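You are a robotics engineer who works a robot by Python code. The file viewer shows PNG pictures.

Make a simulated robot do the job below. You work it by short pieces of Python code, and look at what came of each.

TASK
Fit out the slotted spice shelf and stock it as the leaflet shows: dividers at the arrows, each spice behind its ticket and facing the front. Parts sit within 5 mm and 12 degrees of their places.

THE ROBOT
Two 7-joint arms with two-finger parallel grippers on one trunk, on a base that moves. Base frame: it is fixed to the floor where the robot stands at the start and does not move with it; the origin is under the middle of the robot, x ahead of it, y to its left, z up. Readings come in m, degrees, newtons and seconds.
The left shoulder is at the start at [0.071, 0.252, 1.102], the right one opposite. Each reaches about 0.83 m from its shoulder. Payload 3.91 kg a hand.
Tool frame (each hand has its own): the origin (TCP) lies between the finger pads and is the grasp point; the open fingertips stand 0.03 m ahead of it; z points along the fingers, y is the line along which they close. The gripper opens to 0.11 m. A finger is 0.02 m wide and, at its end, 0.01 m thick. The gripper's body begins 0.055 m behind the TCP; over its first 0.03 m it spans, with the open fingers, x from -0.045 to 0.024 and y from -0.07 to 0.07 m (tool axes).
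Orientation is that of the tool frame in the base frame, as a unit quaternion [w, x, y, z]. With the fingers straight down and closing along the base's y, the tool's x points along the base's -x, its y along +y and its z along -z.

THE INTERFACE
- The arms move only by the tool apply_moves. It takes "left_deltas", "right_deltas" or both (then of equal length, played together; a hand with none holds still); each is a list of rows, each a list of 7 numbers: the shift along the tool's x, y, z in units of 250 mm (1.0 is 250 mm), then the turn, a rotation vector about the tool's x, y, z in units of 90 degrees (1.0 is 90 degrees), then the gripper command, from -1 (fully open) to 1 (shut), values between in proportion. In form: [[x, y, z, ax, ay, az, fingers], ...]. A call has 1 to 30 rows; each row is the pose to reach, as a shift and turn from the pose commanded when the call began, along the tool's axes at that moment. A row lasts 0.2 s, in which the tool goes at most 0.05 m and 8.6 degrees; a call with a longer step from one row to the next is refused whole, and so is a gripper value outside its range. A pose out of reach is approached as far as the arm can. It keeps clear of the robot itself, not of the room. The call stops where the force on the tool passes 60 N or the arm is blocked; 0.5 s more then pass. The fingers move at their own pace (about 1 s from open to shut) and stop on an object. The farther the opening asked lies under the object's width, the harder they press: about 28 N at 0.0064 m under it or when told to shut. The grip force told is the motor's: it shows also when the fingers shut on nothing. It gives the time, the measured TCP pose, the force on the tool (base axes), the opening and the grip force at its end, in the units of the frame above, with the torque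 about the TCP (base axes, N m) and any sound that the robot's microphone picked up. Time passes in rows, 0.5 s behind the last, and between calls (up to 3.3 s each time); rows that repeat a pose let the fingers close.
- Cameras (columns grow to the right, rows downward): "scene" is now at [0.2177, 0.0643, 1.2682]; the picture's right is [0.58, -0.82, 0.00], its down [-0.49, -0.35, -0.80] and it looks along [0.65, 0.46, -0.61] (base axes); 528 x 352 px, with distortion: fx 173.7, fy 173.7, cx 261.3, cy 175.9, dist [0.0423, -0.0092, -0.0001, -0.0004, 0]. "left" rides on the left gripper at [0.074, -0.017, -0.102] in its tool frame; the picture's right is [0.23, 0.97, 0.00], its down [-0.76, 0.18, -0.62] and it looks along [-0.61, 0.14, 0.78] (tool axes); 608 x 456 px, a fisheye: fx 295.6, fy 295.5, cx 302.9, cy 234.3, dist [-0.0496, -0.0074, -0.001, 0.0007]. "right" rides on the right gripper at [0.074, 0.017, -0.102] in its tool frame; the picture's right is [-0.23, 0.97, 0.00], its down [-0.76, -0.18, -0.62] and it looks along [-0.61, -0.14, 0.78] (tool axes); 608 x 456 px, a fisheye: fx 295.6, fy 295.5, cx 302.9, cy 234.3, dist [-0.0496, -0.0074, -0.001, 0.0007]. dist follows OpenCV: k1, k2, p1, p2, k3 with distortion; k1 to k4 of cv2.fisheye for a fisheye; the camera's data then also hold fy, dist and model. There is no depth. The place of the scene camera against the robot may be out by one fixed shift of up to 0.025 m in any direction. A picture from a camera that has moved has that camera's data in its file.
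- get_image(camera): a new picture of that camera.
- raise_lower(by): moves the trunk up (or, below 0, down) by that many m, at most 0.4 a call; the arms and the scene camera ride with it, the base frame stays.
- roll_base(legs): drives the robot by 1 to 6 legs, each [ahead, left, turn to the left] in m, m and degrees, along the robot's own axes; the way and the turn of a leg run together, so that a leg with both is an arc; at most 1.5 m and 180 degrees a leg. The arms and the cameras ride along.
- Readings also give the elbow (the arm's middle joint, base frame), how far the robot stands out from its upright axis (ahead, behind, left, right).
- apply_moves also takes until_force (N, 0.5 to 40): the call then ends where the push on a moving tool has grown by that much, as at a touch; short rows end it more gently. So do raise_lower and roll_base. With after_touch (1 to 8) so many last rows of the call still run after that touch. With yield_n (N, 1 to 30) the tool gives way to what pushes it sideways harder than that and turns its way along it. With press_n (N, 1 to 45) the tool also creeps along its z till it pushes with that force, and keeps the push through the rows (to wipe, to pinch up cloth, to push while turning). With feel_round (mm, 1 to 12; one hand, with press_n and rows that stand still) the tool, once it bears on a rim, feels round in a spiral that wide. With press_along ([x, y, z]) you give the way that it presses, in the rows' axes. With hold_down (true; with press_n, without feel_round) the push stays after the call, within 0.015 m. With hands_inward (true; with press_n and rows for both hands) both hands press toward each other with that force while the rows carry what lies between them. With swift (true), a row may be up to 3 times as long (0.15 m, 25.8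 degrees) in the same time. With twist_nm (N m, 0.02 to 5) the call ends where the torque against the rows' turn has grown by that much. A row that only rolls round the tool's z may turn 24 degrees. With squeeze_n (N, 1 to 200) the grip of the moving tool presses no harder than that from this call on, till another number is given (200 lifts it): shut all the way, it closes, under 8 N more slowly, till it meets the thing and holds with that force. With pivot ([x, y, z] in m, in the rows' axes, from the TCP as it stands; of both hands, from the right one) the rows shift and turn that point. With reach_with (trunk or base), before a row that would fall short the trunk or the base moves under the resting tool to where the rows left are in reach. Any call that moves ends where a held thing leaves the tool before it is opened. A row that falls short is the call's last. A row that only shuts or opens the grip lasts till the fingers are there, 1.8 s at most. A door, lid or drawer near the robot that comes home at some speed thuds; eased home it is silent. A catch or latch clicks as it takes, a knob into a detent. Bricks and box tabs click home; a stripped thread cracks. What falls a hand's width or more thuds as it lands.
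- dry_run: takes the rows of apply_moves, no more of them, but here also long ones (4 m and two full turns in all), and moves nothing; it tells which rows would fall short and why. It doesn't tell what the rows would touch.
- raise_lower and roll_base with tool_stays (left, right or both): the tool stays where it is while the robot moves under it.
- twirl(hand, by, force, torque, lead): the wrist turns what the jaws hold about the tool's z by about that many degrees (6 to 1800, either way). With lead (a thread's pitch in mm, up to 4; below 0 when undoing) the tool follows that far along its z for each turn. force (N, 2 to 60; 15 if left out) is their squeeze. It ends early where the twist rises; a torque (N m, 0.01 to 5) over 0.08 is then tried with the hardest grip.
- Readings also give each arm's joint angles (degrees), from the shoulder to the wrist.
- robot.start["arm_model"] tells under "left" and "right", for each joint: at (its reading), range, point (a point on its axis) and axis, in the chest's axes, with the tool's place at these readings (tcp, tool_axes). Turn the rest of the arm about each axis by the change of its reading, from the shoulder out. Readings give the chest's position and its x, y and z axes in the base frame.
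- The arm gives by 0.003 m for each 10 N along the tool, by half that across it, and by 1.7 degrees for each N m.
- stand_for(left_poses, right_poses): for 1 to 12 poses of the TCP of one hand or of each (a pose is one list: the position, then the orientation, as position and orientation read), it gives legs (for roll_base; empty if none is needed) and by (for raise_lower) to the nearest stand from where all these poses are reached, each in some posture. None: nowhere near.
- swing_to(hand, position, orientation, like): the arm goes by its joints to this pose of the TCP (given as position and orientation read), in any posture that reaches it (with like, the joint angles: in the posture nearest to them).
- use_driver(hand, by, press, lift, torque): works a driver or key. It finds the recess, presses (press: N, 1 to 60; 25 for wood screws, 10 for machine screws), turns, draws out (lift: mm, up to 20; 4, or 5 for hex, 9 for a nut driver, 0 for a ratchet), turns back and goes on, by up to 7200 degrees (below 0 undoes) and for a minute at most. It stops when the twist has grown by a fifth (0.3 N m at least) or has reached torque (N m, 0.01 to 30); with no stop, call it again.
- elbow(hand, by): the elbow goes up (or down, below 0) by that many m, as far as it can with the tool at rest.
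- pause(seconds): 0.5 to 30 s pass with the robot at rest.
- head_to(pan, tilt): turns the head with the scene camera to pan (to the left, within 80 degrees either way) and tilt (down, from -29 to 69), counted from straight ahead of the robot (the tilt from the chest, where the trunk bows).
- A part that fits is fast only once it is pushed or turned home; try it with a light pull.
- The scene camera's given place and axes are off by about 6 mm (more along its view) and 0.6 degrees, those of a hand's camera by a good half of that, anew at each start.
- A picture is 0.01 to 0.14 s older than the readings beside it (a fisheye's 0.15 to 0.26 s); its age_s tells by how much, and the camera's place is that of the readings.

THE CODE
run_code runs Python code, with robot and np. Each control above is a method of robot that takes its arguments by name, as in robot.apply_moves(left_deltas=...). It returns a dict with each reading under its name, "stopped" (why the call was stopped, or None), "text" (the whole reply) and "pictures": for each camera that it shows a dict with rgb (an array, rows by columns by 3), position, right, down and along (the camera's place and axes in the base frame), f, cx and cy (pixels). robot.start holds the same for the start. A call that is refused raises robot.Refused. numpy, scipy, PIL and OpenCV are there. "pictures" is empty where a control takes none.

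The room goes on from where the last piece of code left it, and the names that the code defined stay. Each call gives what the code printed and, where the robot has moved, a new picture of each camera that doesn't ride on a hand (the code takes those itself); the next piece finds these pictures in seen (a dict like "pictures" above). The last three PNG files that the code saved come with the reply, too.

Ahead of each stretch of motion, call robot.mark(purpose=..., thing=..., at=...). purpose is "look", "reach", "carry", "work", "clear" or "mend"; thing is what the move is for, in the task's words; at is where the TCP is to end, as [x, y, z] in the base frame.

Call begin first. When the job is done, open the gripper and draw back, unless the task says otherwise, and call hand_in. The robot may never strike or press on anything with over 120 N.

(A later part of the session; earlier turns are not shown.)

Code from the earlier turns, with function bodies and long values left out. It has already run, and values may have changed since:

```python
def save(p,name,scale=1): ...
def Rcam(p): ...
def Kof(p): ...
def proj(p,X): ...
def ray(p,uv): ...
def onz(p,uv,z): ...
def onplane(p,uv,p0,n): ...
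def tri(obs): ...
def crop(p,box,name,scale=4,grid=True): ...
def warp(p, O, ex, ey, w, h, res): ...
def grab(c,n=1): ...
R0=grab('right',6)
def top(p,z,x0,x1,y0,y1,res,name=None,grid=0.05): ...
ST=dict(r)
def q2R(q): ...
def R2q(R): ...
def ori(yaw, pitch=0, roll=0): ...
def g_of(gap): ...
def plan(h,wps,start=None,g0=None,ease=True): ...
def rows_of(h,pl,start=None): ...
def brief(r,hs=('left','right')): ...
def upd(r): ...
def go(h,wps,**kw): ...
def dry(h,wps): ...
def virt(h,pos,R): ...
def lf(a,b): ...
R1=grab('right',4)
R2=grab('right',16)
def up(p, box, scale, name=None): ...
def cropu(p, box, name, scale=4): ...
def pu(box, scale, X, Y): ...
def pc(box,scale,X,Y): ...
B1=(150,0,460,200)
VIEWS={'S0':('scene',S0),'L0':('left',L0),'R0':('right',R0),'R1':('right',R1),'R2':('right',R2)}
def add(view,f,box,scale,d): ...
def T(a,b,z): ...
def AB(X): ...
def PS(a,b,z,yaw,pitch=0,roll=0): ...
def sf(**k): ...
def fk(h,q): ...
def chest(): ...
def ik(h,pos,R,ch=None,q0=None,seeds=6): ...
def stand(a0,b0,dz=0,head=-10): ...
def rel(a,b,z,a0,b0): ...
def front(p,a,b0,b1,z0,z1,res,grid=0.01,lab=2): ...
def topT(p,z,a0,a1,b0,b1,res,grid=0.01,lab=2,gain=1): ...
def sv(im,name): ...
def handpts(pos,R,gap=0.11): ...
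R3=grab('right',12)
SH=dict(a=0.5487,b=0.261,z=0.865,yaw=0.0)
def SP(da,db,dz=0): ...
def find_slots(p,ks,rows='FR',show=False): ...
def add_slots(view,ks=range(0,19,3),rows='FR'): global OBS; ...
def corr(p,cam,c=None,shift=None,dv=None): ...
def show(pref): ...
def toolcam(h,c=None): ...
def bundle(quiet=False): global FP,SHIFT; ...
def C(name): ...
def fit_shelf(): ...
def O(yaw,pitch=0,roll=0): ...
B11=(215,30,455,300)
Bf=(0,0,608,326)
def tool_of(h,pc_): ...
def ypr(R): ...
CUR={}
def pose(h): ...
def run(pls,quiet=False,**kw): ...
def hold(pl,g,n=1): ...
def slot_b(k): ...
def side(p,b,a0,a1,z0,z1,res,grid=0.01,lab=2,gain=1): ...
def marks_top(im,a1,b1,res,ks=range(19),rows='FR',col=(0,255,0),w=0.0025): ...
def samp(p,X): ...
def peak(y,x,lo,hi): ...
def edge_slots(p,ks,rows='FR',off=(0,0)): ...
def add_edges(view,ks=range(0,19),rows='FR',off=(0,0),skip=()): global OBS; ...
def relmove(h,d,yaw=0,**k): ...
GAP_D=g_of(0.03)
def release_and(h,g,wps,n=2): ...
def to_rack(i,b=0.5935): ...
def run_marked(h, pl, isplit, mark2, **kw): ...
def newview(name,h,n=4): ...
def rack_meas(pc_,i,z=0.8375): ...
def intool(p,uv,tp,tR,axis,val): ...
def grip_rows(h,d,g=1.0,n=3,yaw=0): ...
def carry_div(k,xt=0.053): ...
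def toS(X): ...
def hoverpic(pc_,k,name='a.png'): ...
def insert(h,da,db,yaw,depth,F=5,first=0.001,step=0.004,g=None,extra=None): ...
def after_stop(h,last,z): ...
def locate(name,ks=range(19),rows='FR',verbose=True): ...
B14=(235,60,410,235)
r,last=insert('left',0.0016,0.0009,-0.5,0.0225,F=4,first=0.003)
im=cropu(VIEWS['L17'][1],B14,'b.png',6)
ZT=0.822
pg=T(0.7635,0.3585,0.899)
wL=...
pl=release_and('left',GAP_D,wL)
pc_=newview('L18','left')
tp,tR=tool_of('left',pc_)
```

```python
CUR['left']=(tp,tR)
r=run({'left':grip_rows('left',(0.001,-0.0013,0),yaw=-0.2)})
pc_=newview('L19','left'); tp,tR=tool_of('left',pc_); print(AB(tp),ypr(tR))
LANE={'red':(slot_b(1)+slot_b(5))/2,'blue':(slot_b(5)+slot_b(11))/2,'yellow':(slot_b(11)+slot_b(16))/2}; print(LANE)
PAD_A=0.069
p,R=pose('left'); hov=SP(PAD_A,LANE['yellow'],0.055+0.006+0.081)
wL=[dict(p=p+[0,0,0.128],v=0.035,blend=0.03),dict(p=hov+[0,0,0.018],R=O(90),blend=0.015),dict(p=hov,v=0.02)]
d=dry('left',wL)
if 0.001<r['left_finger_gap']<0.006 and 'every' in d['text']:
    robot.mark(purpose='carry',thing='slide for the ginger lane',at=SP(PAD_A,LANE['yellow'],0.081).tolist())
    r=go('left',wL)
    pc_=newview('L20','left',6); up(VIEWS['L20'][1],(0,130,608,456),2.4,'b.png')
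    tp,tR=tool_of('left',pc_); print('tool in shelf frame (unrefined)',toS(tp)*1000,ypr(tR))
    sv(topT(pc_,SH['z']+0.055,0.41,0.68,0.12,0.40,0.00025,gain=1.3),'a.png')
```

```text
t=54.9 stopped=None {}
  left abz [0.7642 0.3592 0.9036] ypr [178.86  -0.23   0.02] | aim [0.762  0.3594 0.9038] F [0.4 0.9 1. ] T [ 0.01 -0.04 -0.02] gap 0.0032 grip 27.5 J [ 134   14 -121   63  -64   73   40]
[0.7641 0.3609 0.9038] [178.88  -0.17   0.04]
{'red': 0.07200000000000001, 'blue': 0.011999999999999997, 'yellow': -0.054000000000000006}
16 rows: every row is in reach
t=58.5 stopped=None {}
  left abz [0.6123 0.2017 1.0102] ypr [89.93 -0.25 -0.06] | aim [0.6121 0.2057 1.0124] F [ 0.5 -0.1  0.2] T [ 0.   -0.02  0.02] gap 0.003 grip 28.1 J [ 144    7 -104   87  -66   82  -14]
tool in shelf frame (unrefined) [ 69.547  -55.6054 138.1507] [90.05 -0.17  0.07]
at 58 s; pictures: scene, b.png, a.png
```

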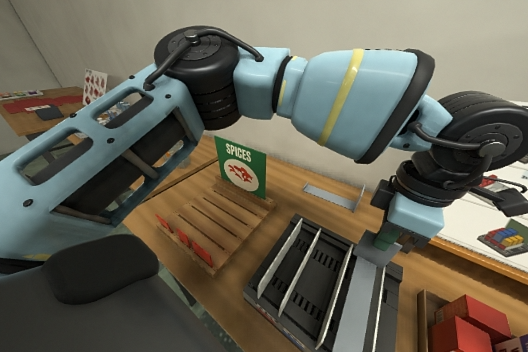

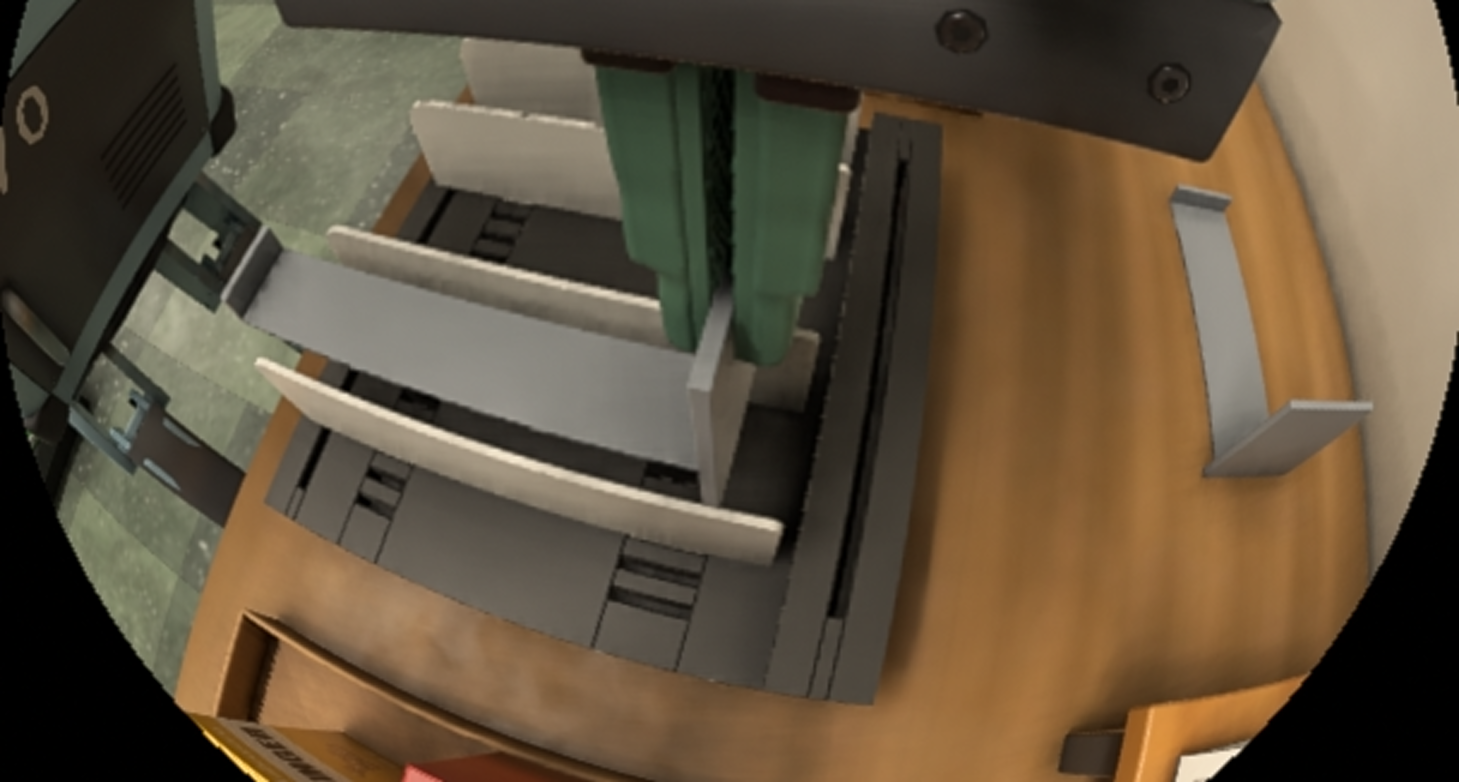

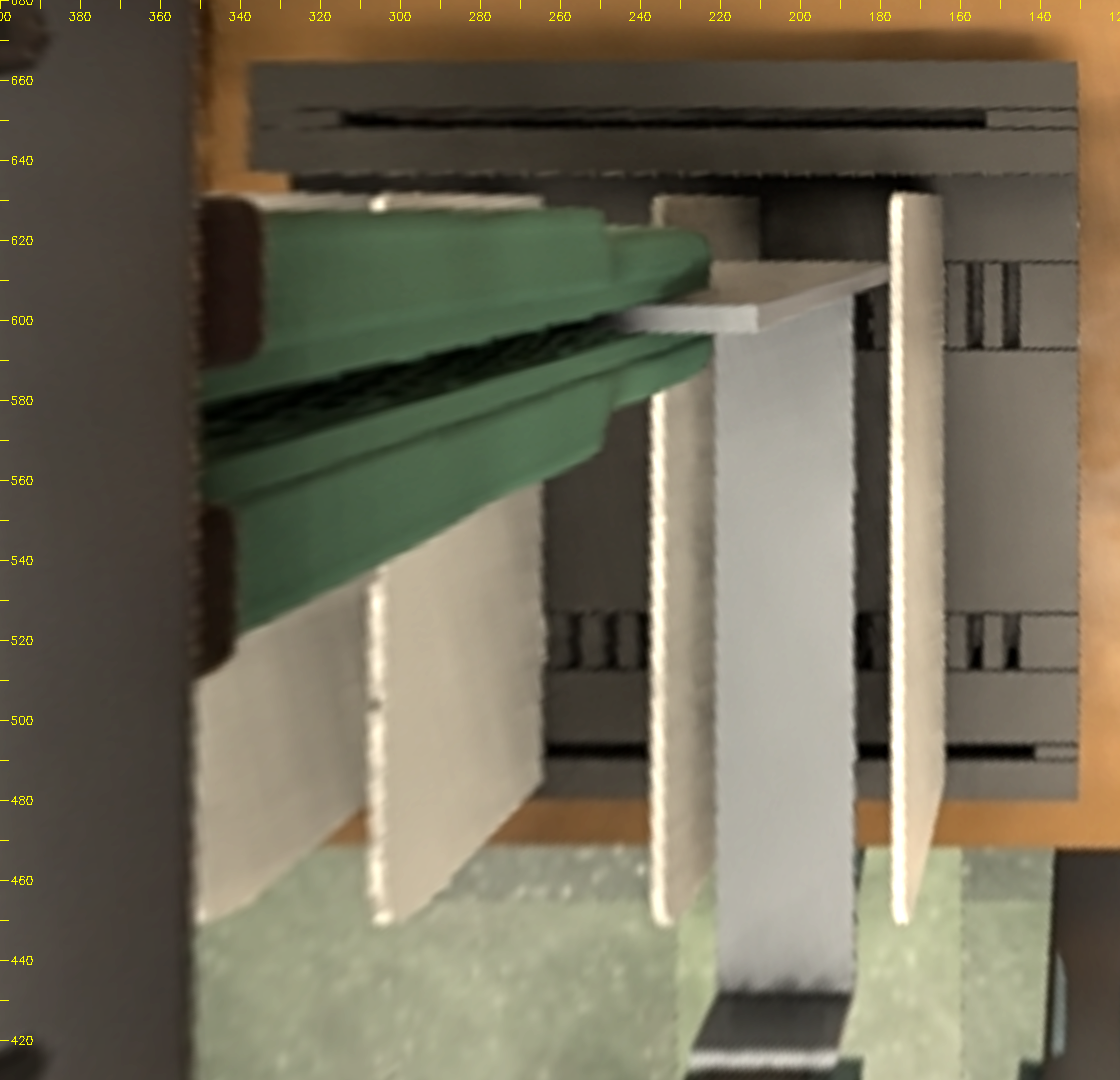

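```python
newview('R20','right',6); cropu(VIEWS['R20'][1],B11,'a.png',4)
a_=up(VIEWS['L19'][1],(70,200,330,360),4); b_=up(VIEWS['L20'][1],(70,200,330,360),4); sv(np.vstack([a_,b_]),'b.png')
sv(side(C('R20'),0.2035-0.0172,0.40,0.66,0.90,1.02,0.0002,gain=1.5),'c.png')
```

```text
at 58 s; pictures: a.png, b.png, c.png
```

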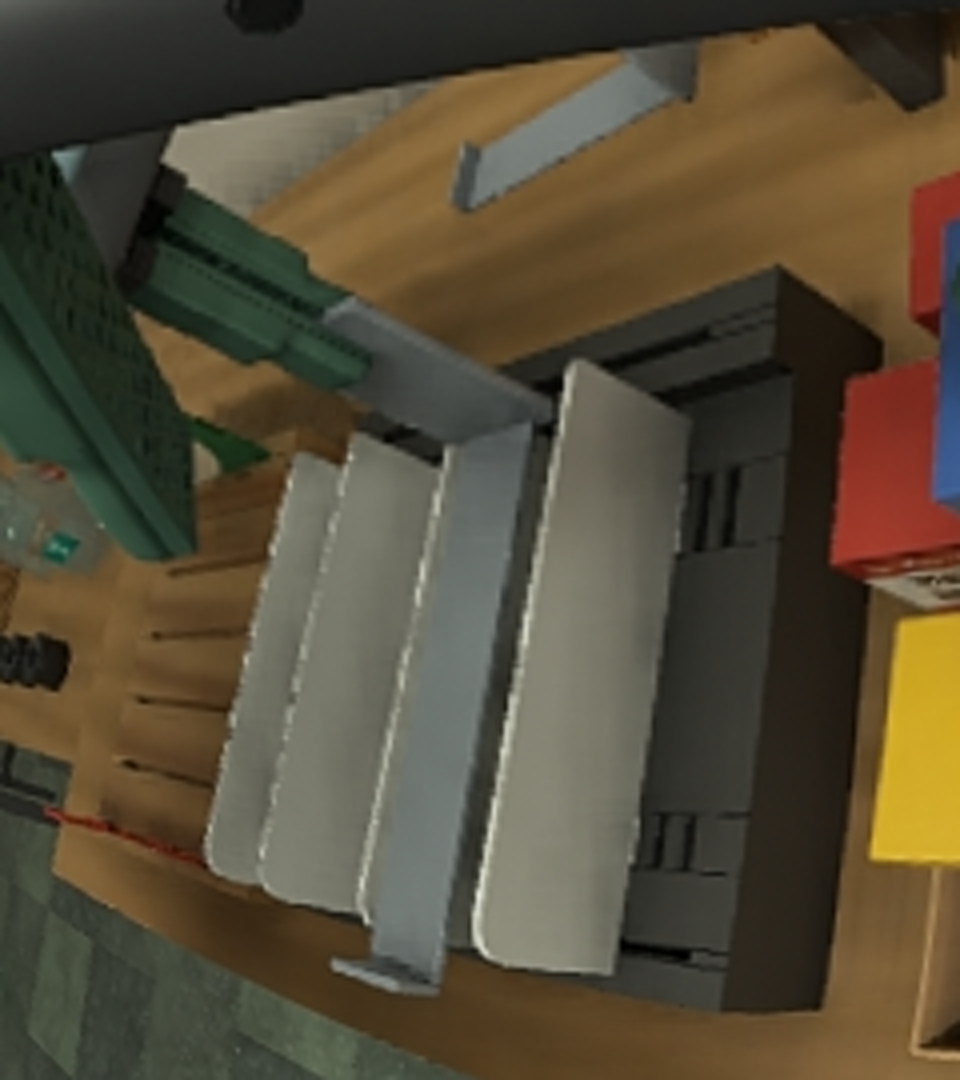

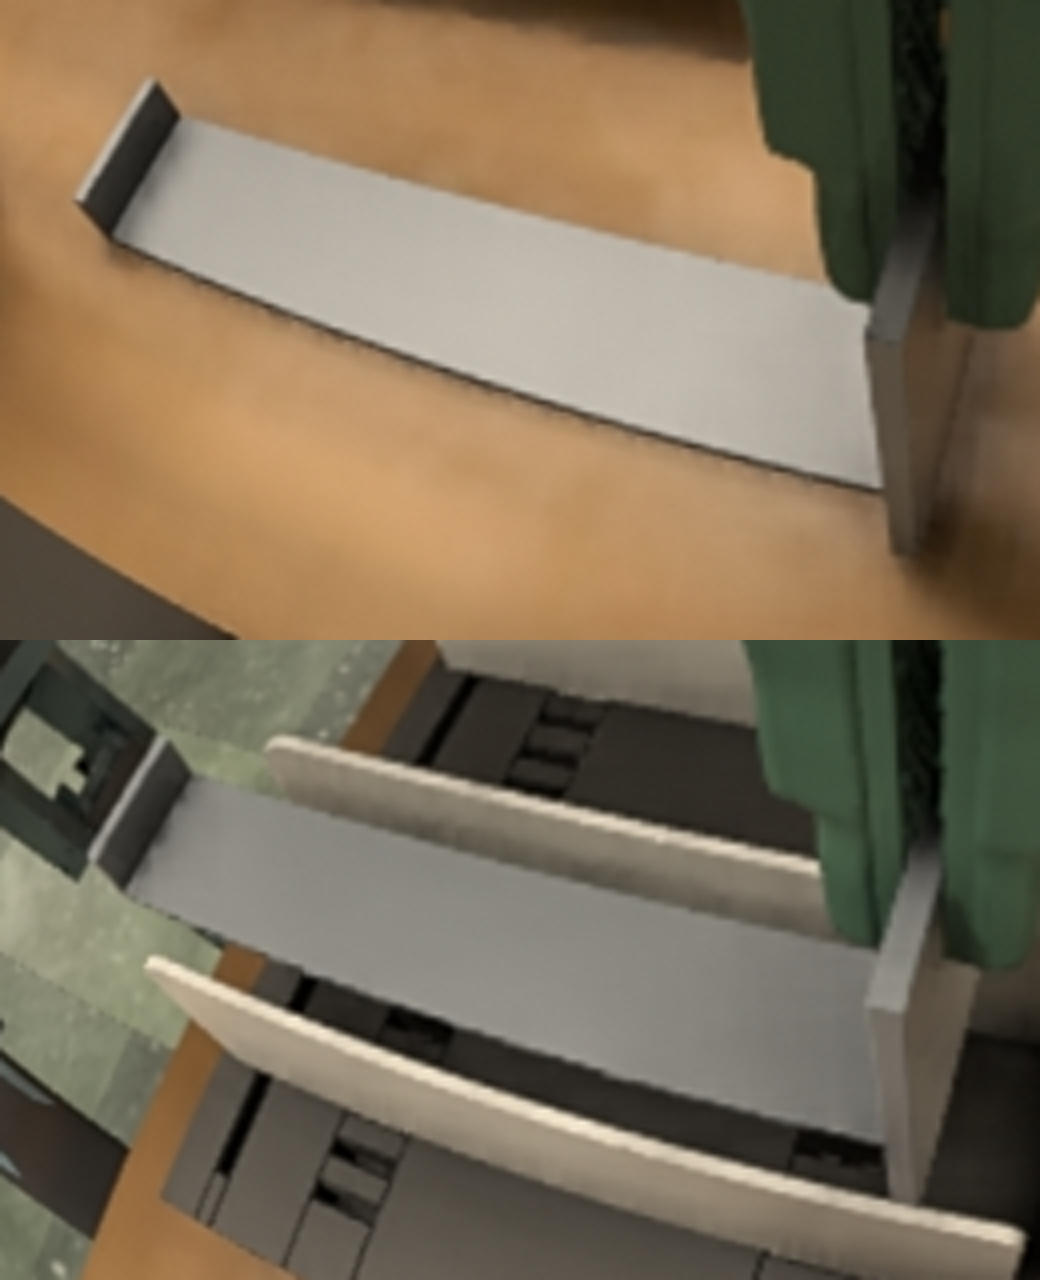

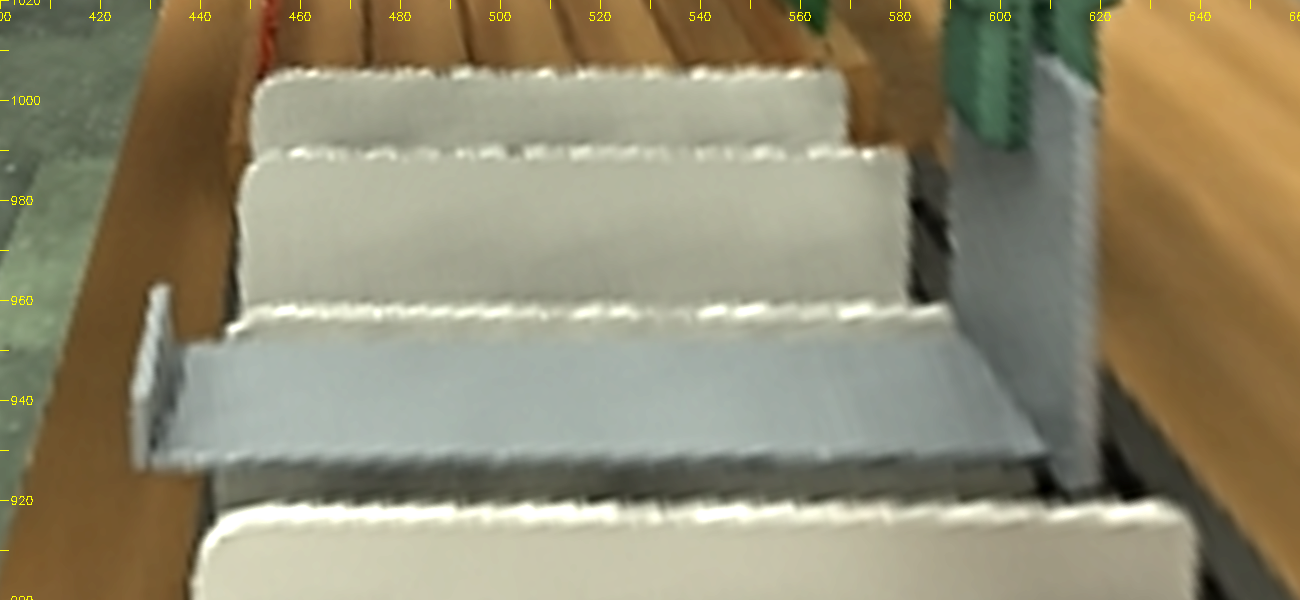

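```python
r,last=insert('left',-0.0003,0.0028,0,0.061,F=4,first=0.001,step=0.005)
pc_=newview('L21','left',4); up(VIEWS['L21'][1],(0,130,608,456),2.4,'b.png')
tp,tR=tool_of('left',pc_); print('tool in shelf frame (unrefined)',toS(tp)*1000,ypr(tR))
crop(grab('scene',4),(300,220,420,352),'a.png',7)
```

```text
t=61.6 stopped=stopped in row 13 (left hand): the force on the tool changed by as much as was asked; the commanded pose now lies on the row's line, as far along as the tool got {'stopped in row 13 (left hand)': "the force on the tool changed by as much as was asked; the commanded pose now lies on the row's line, as far along as the tool got"}
  left abz [0.6115 0.2047 0.959 ] ypr [90.02 -0.25 -0.06] | aim [0.6118 0.2085 0.9514] F [ 0.3 -0.1  0.5] T [ 0.03  0.05 -0.02] gap 0.003 grip 28.3 J [ 140    7 -107   90  -69   77  -13]
went down by reading 0.0534
tool in shelf frame (unrefined) [ 70.0549 -51.8859  90.0464] [90.   -0.34 -0.01]
at 62 s; pictures: scene, b.png, a.png
```

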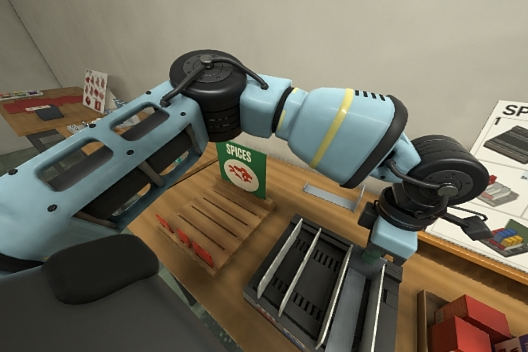

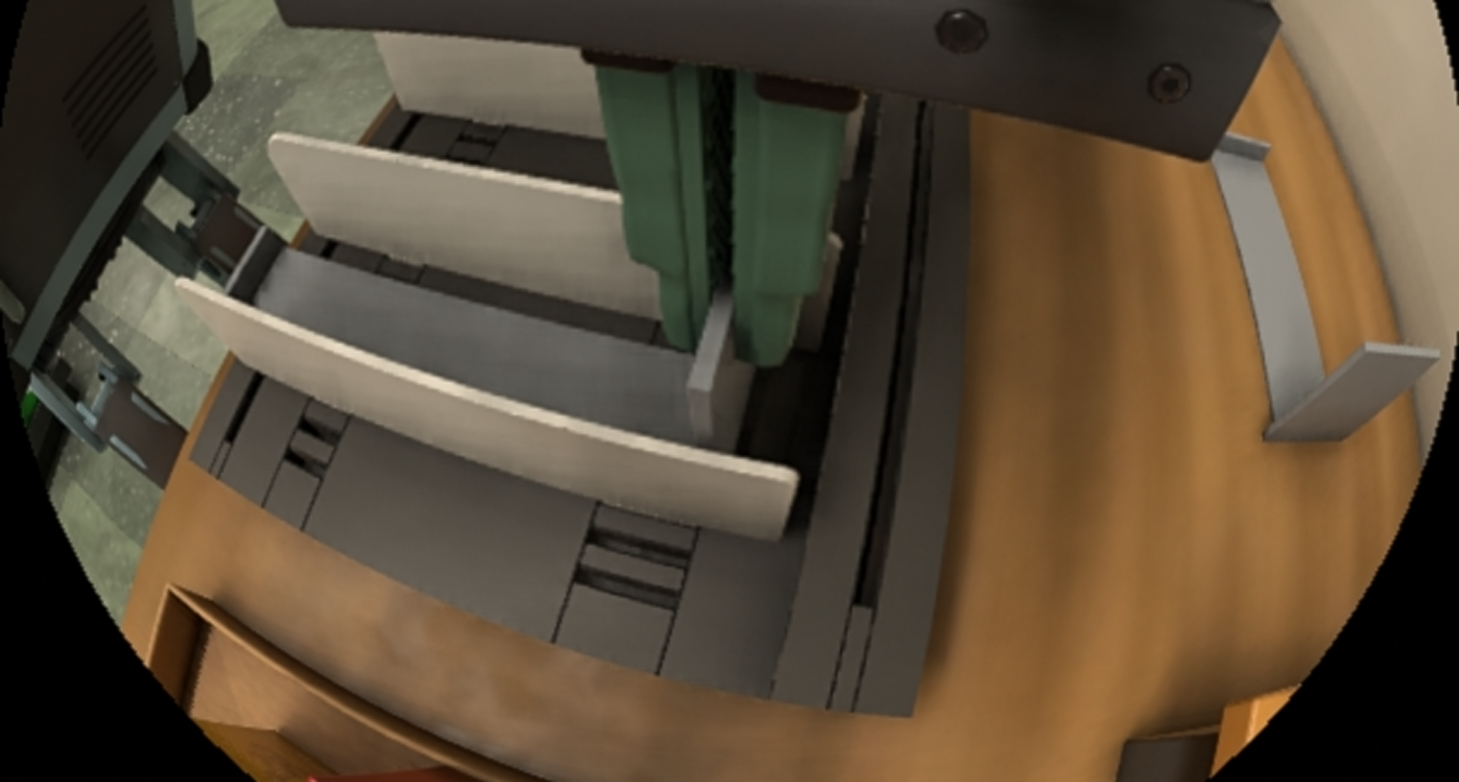

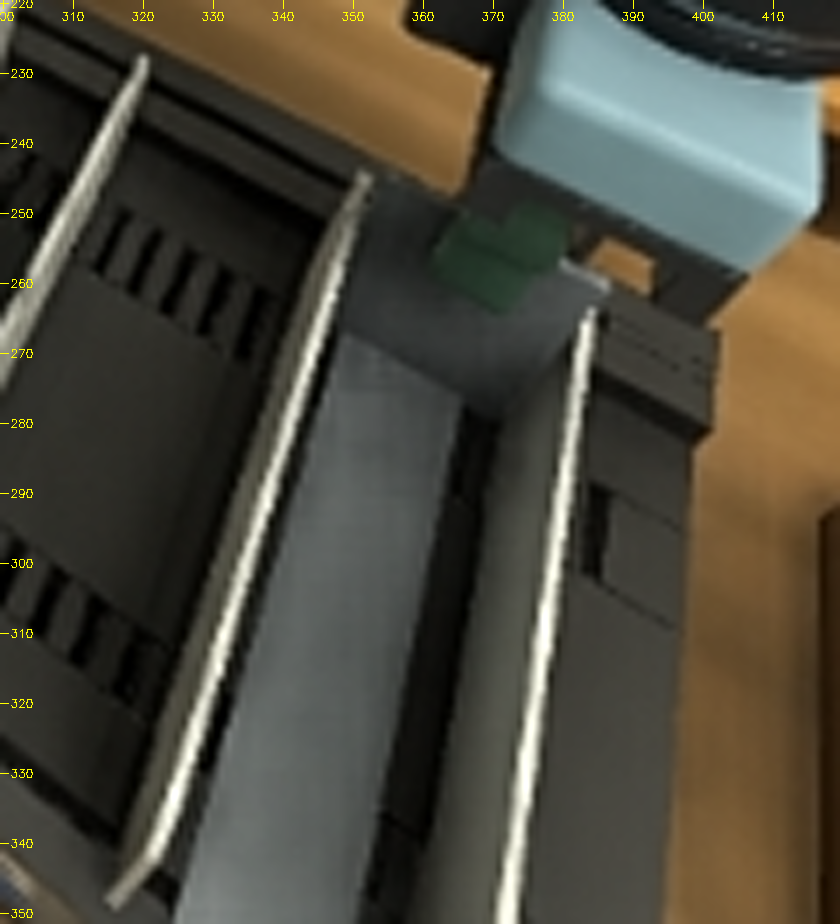

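```python
pc_=locate('L21',[17,18]); tp,tR=tool_of('left',pc_); print('tool in shelf frame',toS(tp)*1000,ypr(tR))
sv(marks_top(topT(pc_,SH['z'],0.41,0.68,0.12,0.30,0.00025,gain=1.6),0.68,0.30,0.00025,w=0.0027),'a.png')
newview('R21','right',6); sv(side(C('R21'),0.2055-0.026,0.40,0.66,0.86,0.98,0.0002,gain=1.5),'c.png')
```

```text
L21 ['F17', 'F18', 'R17', 'R18'] rms 0.1 dv [ 1.9 -2.6  1.3] [ 0.24  0.04 -0.09]
tool in shelf frame [ 68.4638 -53.8969  87.0975] [90.09 -0.11 -0.09]
at 62 s; pictures: a.png, c.png
```

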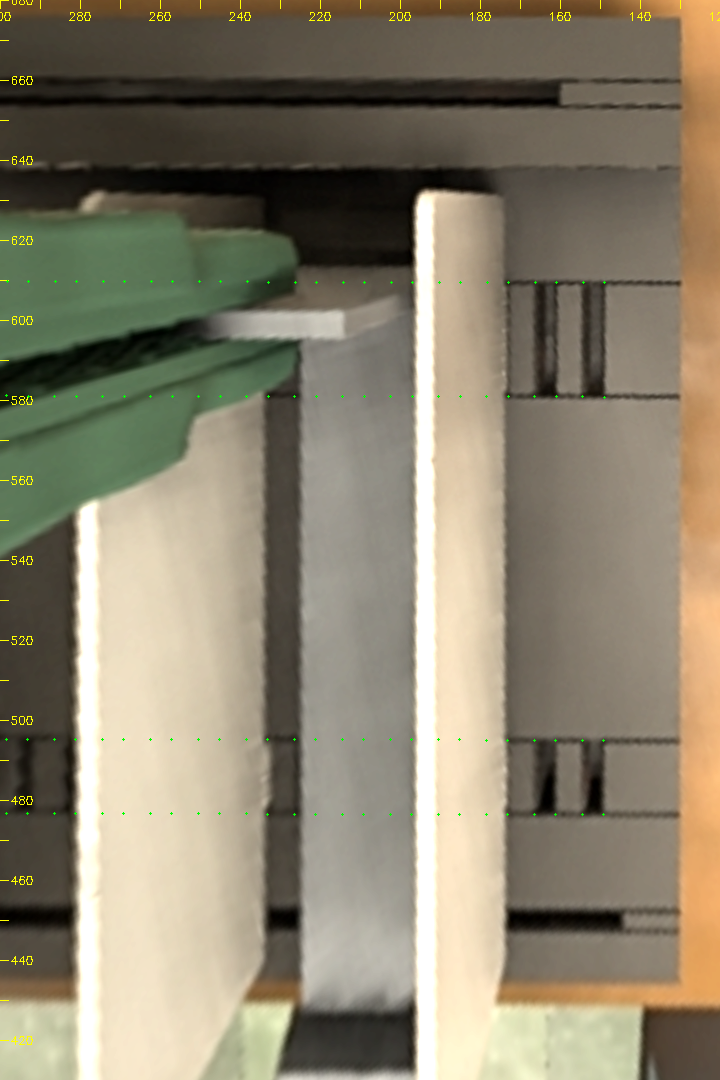

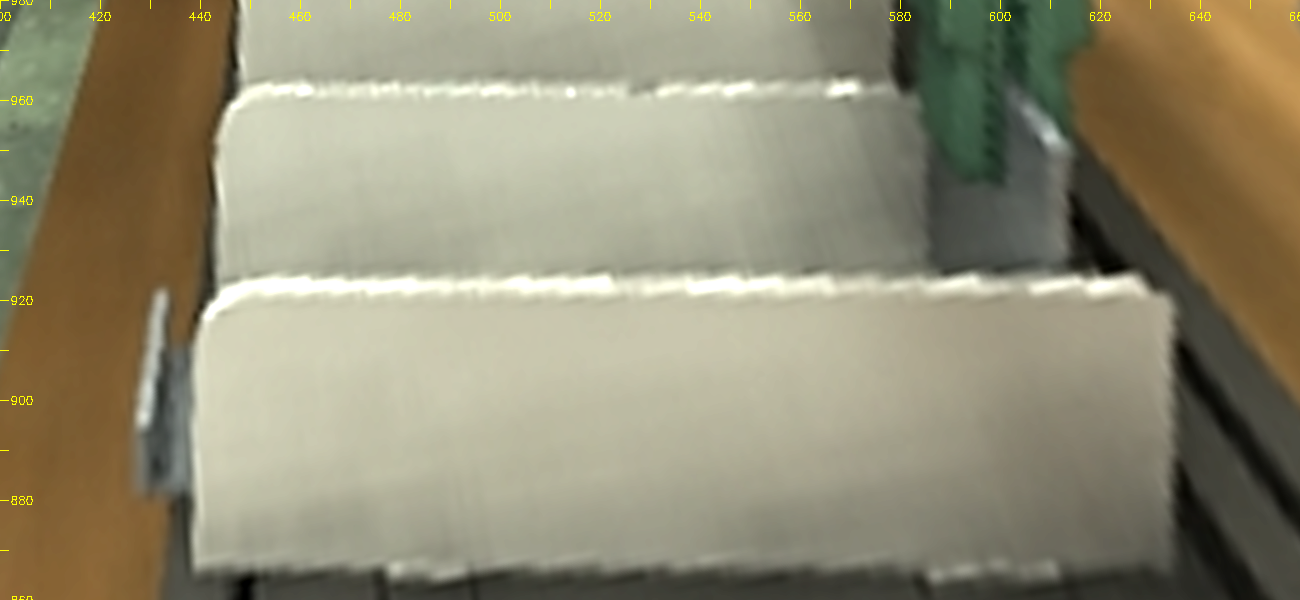

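```python
B15=(0,0,200,330); a_=cropu(R1,B15,'a.png',4); b_=cropu(R0,(0,100,200,430),'a.png',4); sv(np.clip(np.hstack([a_,b_])*1.7,0,255).astype(np.uint8),'a.png')
a_=cropu(R2,B15,'b.png',4); b_=cropu(R3,B15,'b.png',4); sv(np.clip(np.hstack([a_,b_])*2.2,0,255).astype(np.uint8),'b.png')
```

```text
at 62 s; pictures: a.png, b.png
```

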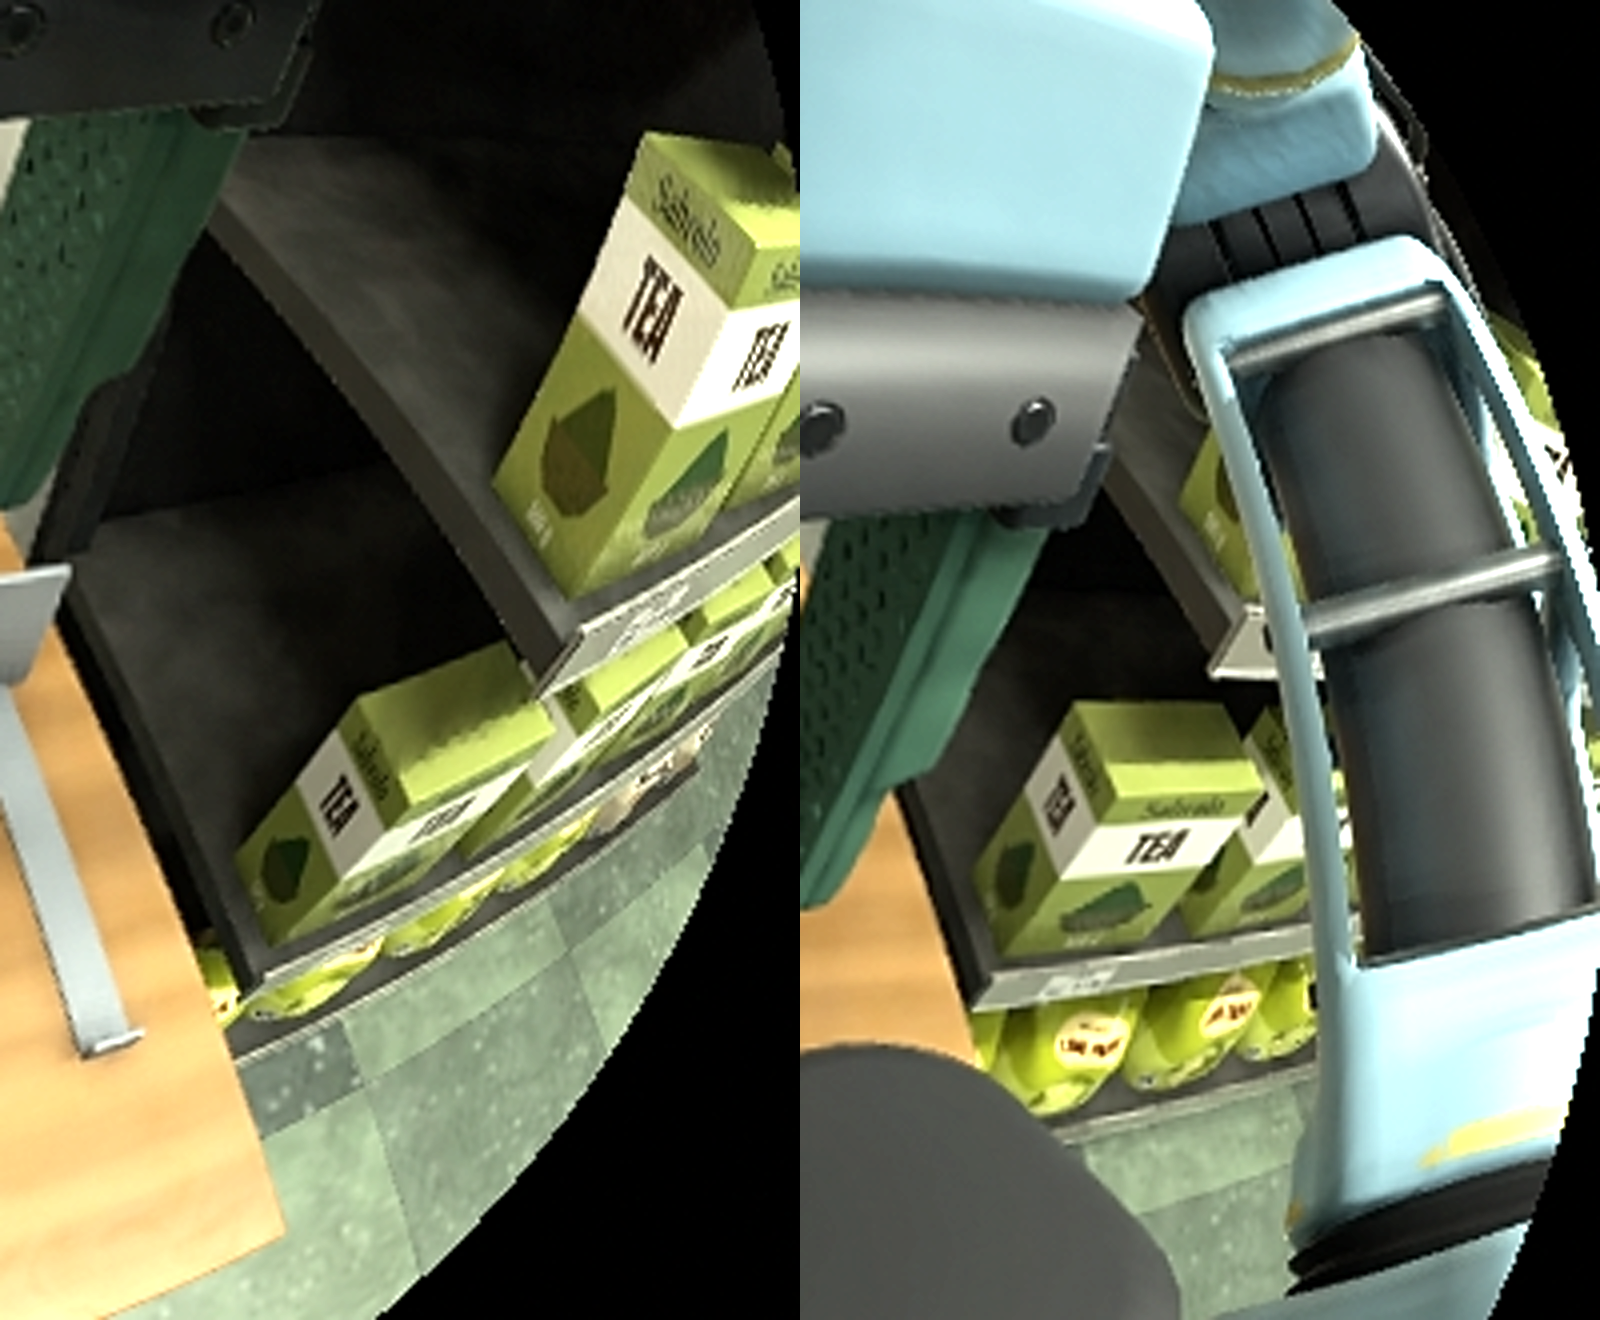

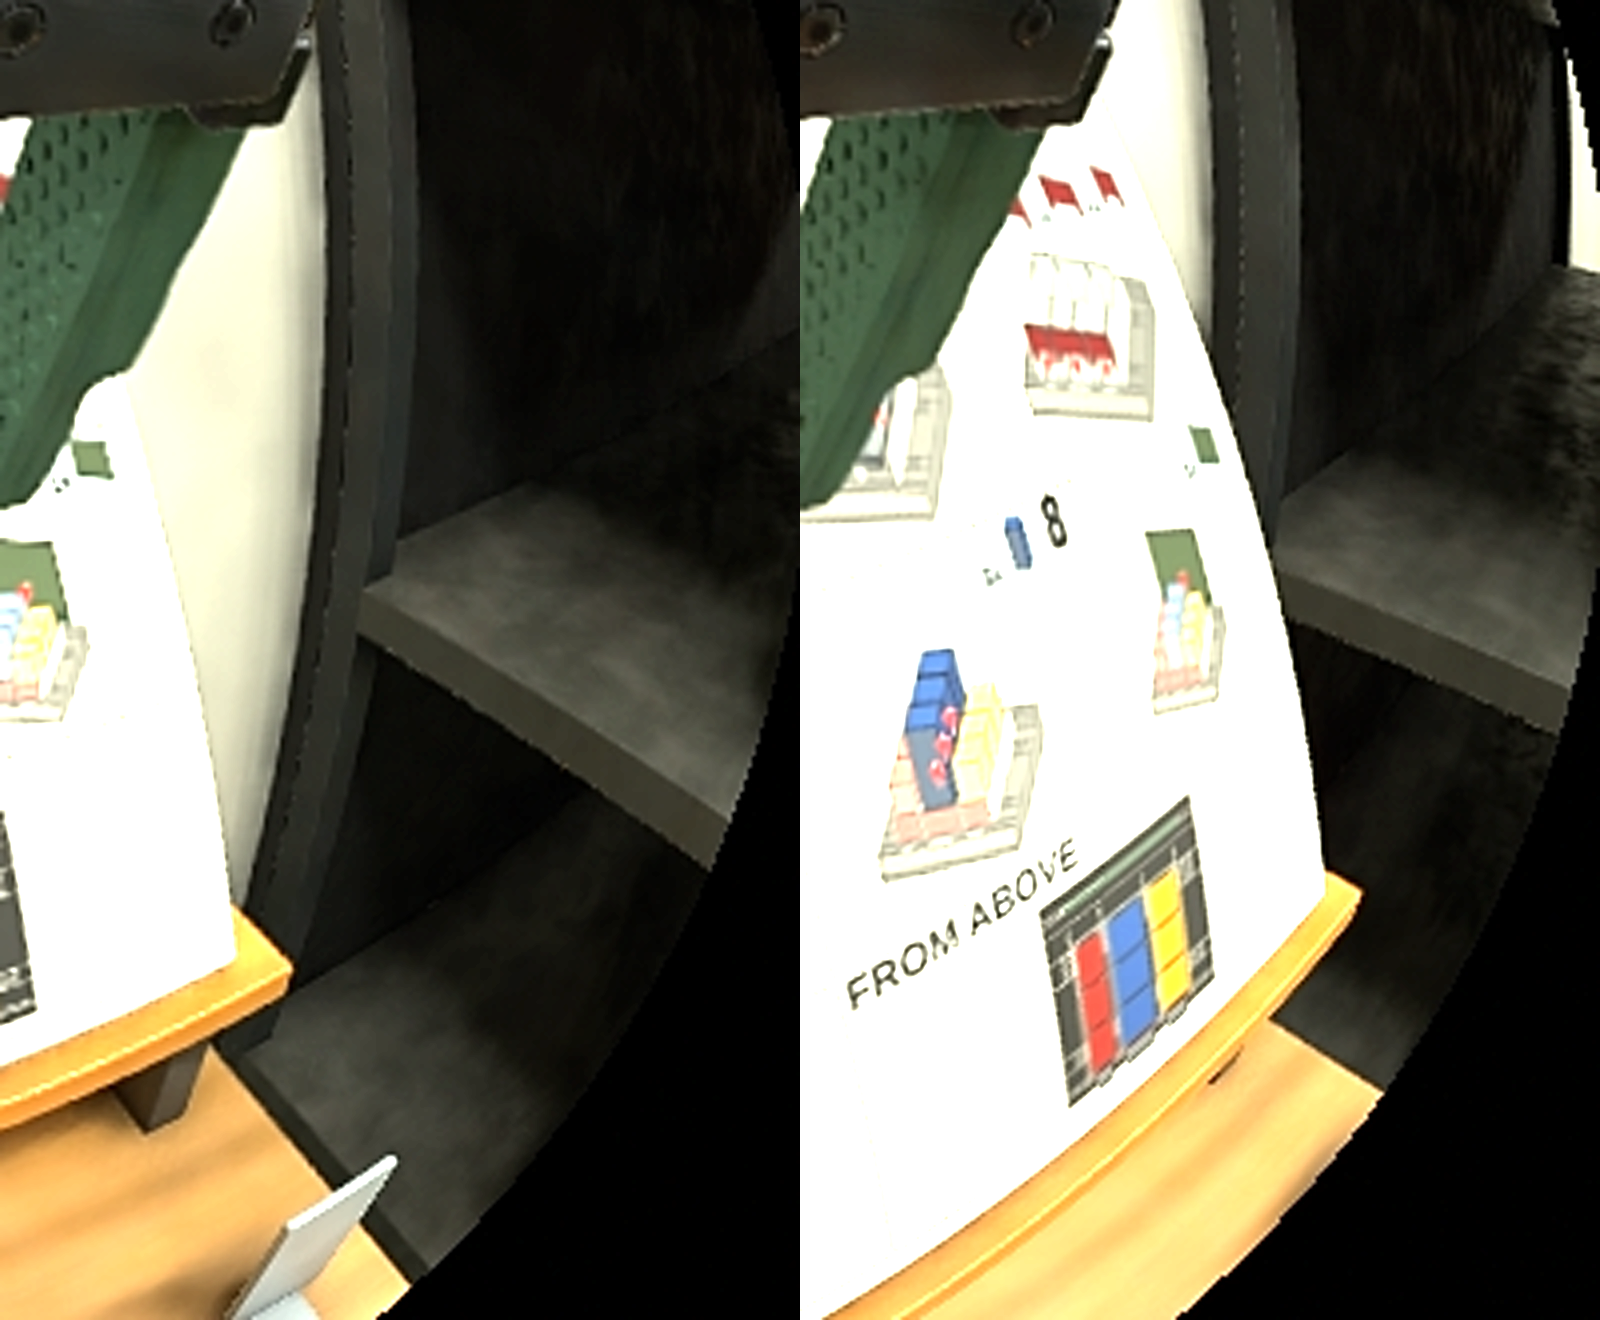

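```python
B16=(0,100,200,430)
for nm,p1,p0 in[('upper shelf corner',(575,627),(1247-800,606)),('lower shelf corner',(266,975),(993-800,970))]:
    X,e=tri([(C('R1'),pu(B15,4,*p1)),(C('R0'),pu(B16,4,*p0))]); print(nm,AB(X),e)
print('table FR',AB(onz(C('R1'),[pu(B15,4,288,1235)],0.821)))
q,e,mg,el=ik('right',T(0.6695,-0.301,0.899),O(-91.3),seeds=2); print(np.round(q),e,mg,AB(el),AB(ST['right_elbow']))
pg3=T(0.6700,-0.3005,0.899)
wR=[dict(p=T(0.62,-0.22,1.04),R=O(-75,0,0),g=GAP_D,blend=0.06),dict(p=pg3+[0,0,0.075],R=O(-91.3),blend=0.035),dict(p=pg3,v=0.025)]
d=dry('right',wR); print({k:x for k,x in d.items() if k!='pictures'})
R2g=O(1.9,27); z2=R2g.apply([0,0,1]); pg2=T(0.870,0.2515,0.874)-0.027*z2; print(AB(pg2))
after_stop('left',last,0.9585); p,R=pose('left')
wL=[dict(p=p+[0,0,0.06],v=0.03,blend=0.025),dict(p=pg2-0.075*z2,R=R2g,blend=0.03),dict(p=pg2,v=0.025)]
d=dry('left',wL)
```

```text
upper shelf corner [ 0.5456 -0.5459  0.9301] [array([-0.9,  0.7]), array([ 0.8, -0.5])]
lower shelf corner [ 0.5384 -0.5318  0.5811] [array([-0.2,  0.1]), array([ 0.2, -0.1])]
table FR [[ 0.3725 -0.3485  0.821 ]]
[119.  66. -91.  75. -90.  88. -80.] 2.0243678195483803e-16 27.258934815520675 [ 0.3614 -0.3158  1.101 ] [ 0.3315 -0.3283  1.1098]
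20 rows: every row is in reach
{'stopped': None, 'text': 'every row is in reach', 'every row is in reach': ''}
[0.8577 0.2511 0.8981]
17 rows: every row is in reach
at 62 s; pictures: scene
```

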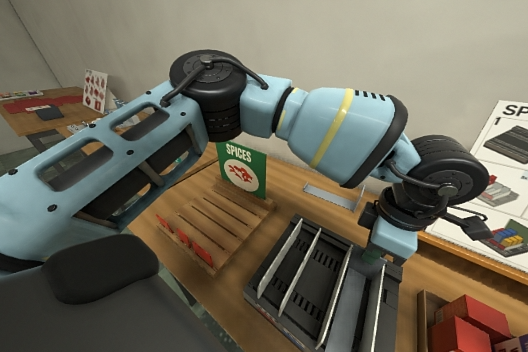

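```python
robot.mark(purpose='clear',thing='slide for the ginger lane',at=(p+[0,0,0.06]).tolist())
run({'left':[(p,R,GAP_D)]*2},quiet=True)
robot.mark(purpose='reach',thing='slides for the white pepper and star anise lanes',at=pg2.tolist())
r=run({'left':plan('left',wL),'right':plan('right',wR)})
pc_=newview('L22','left'); tp,tR=tool_of('left',pc_); print('L',AB(tp),ypr(tR))
pr_=newview('R22','right'); tpr,tRr=tool_of('right',pr_); print('R',AB(tpr),ypr(tRr))
sv(np.hstack([topT(pc_,0.8225,0.79,0.95,0.20,0.46,0.0003)]),'a.png'); sv(topT(pr_,0.8225,0.46,0.72,-0.36,-0.22,0.0003),'c.png')
sv(np.vstack([up(VIEWS['L22'][1],(0,130,608,400),2),up(VIEWS['R22'][1],(0,130,608,456),2)]),'b.png')
```

```text
t=66.8 stopped=None {}
  left abz [0.8576 0.2489 0.9015] ypr [  2.   -27.24  -0.07] | aim [0.8577 0.2511 0.8981] F [-0.2  0.4  0.2] T [-0.01  0.01  0.02] gap 0.0298 grip 0.2 J [ 122   -3 -110   42  -95   61 -127]
  right abz [ 0.6708 -0.3007  0.8994] ypr [-91.2    0.09   0.07] | aim [ 0.67   -0.3005  0.899 ] F [-0.7 -0.2  0.3] T [ 0.01 -0.01  0.  ] gap 0.0302 grip 0.1 J [112  66 -82  74 -93  90 -81]
L [0.8581 0.2497 0.9015] [  2.01 -27.12  -0.  ]
R [ 0.672  -0.3012  0.8991] [-91.18   0.19   0.2 ]
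at 67 s; pictures: scene, a.png, c.png, b.png
```

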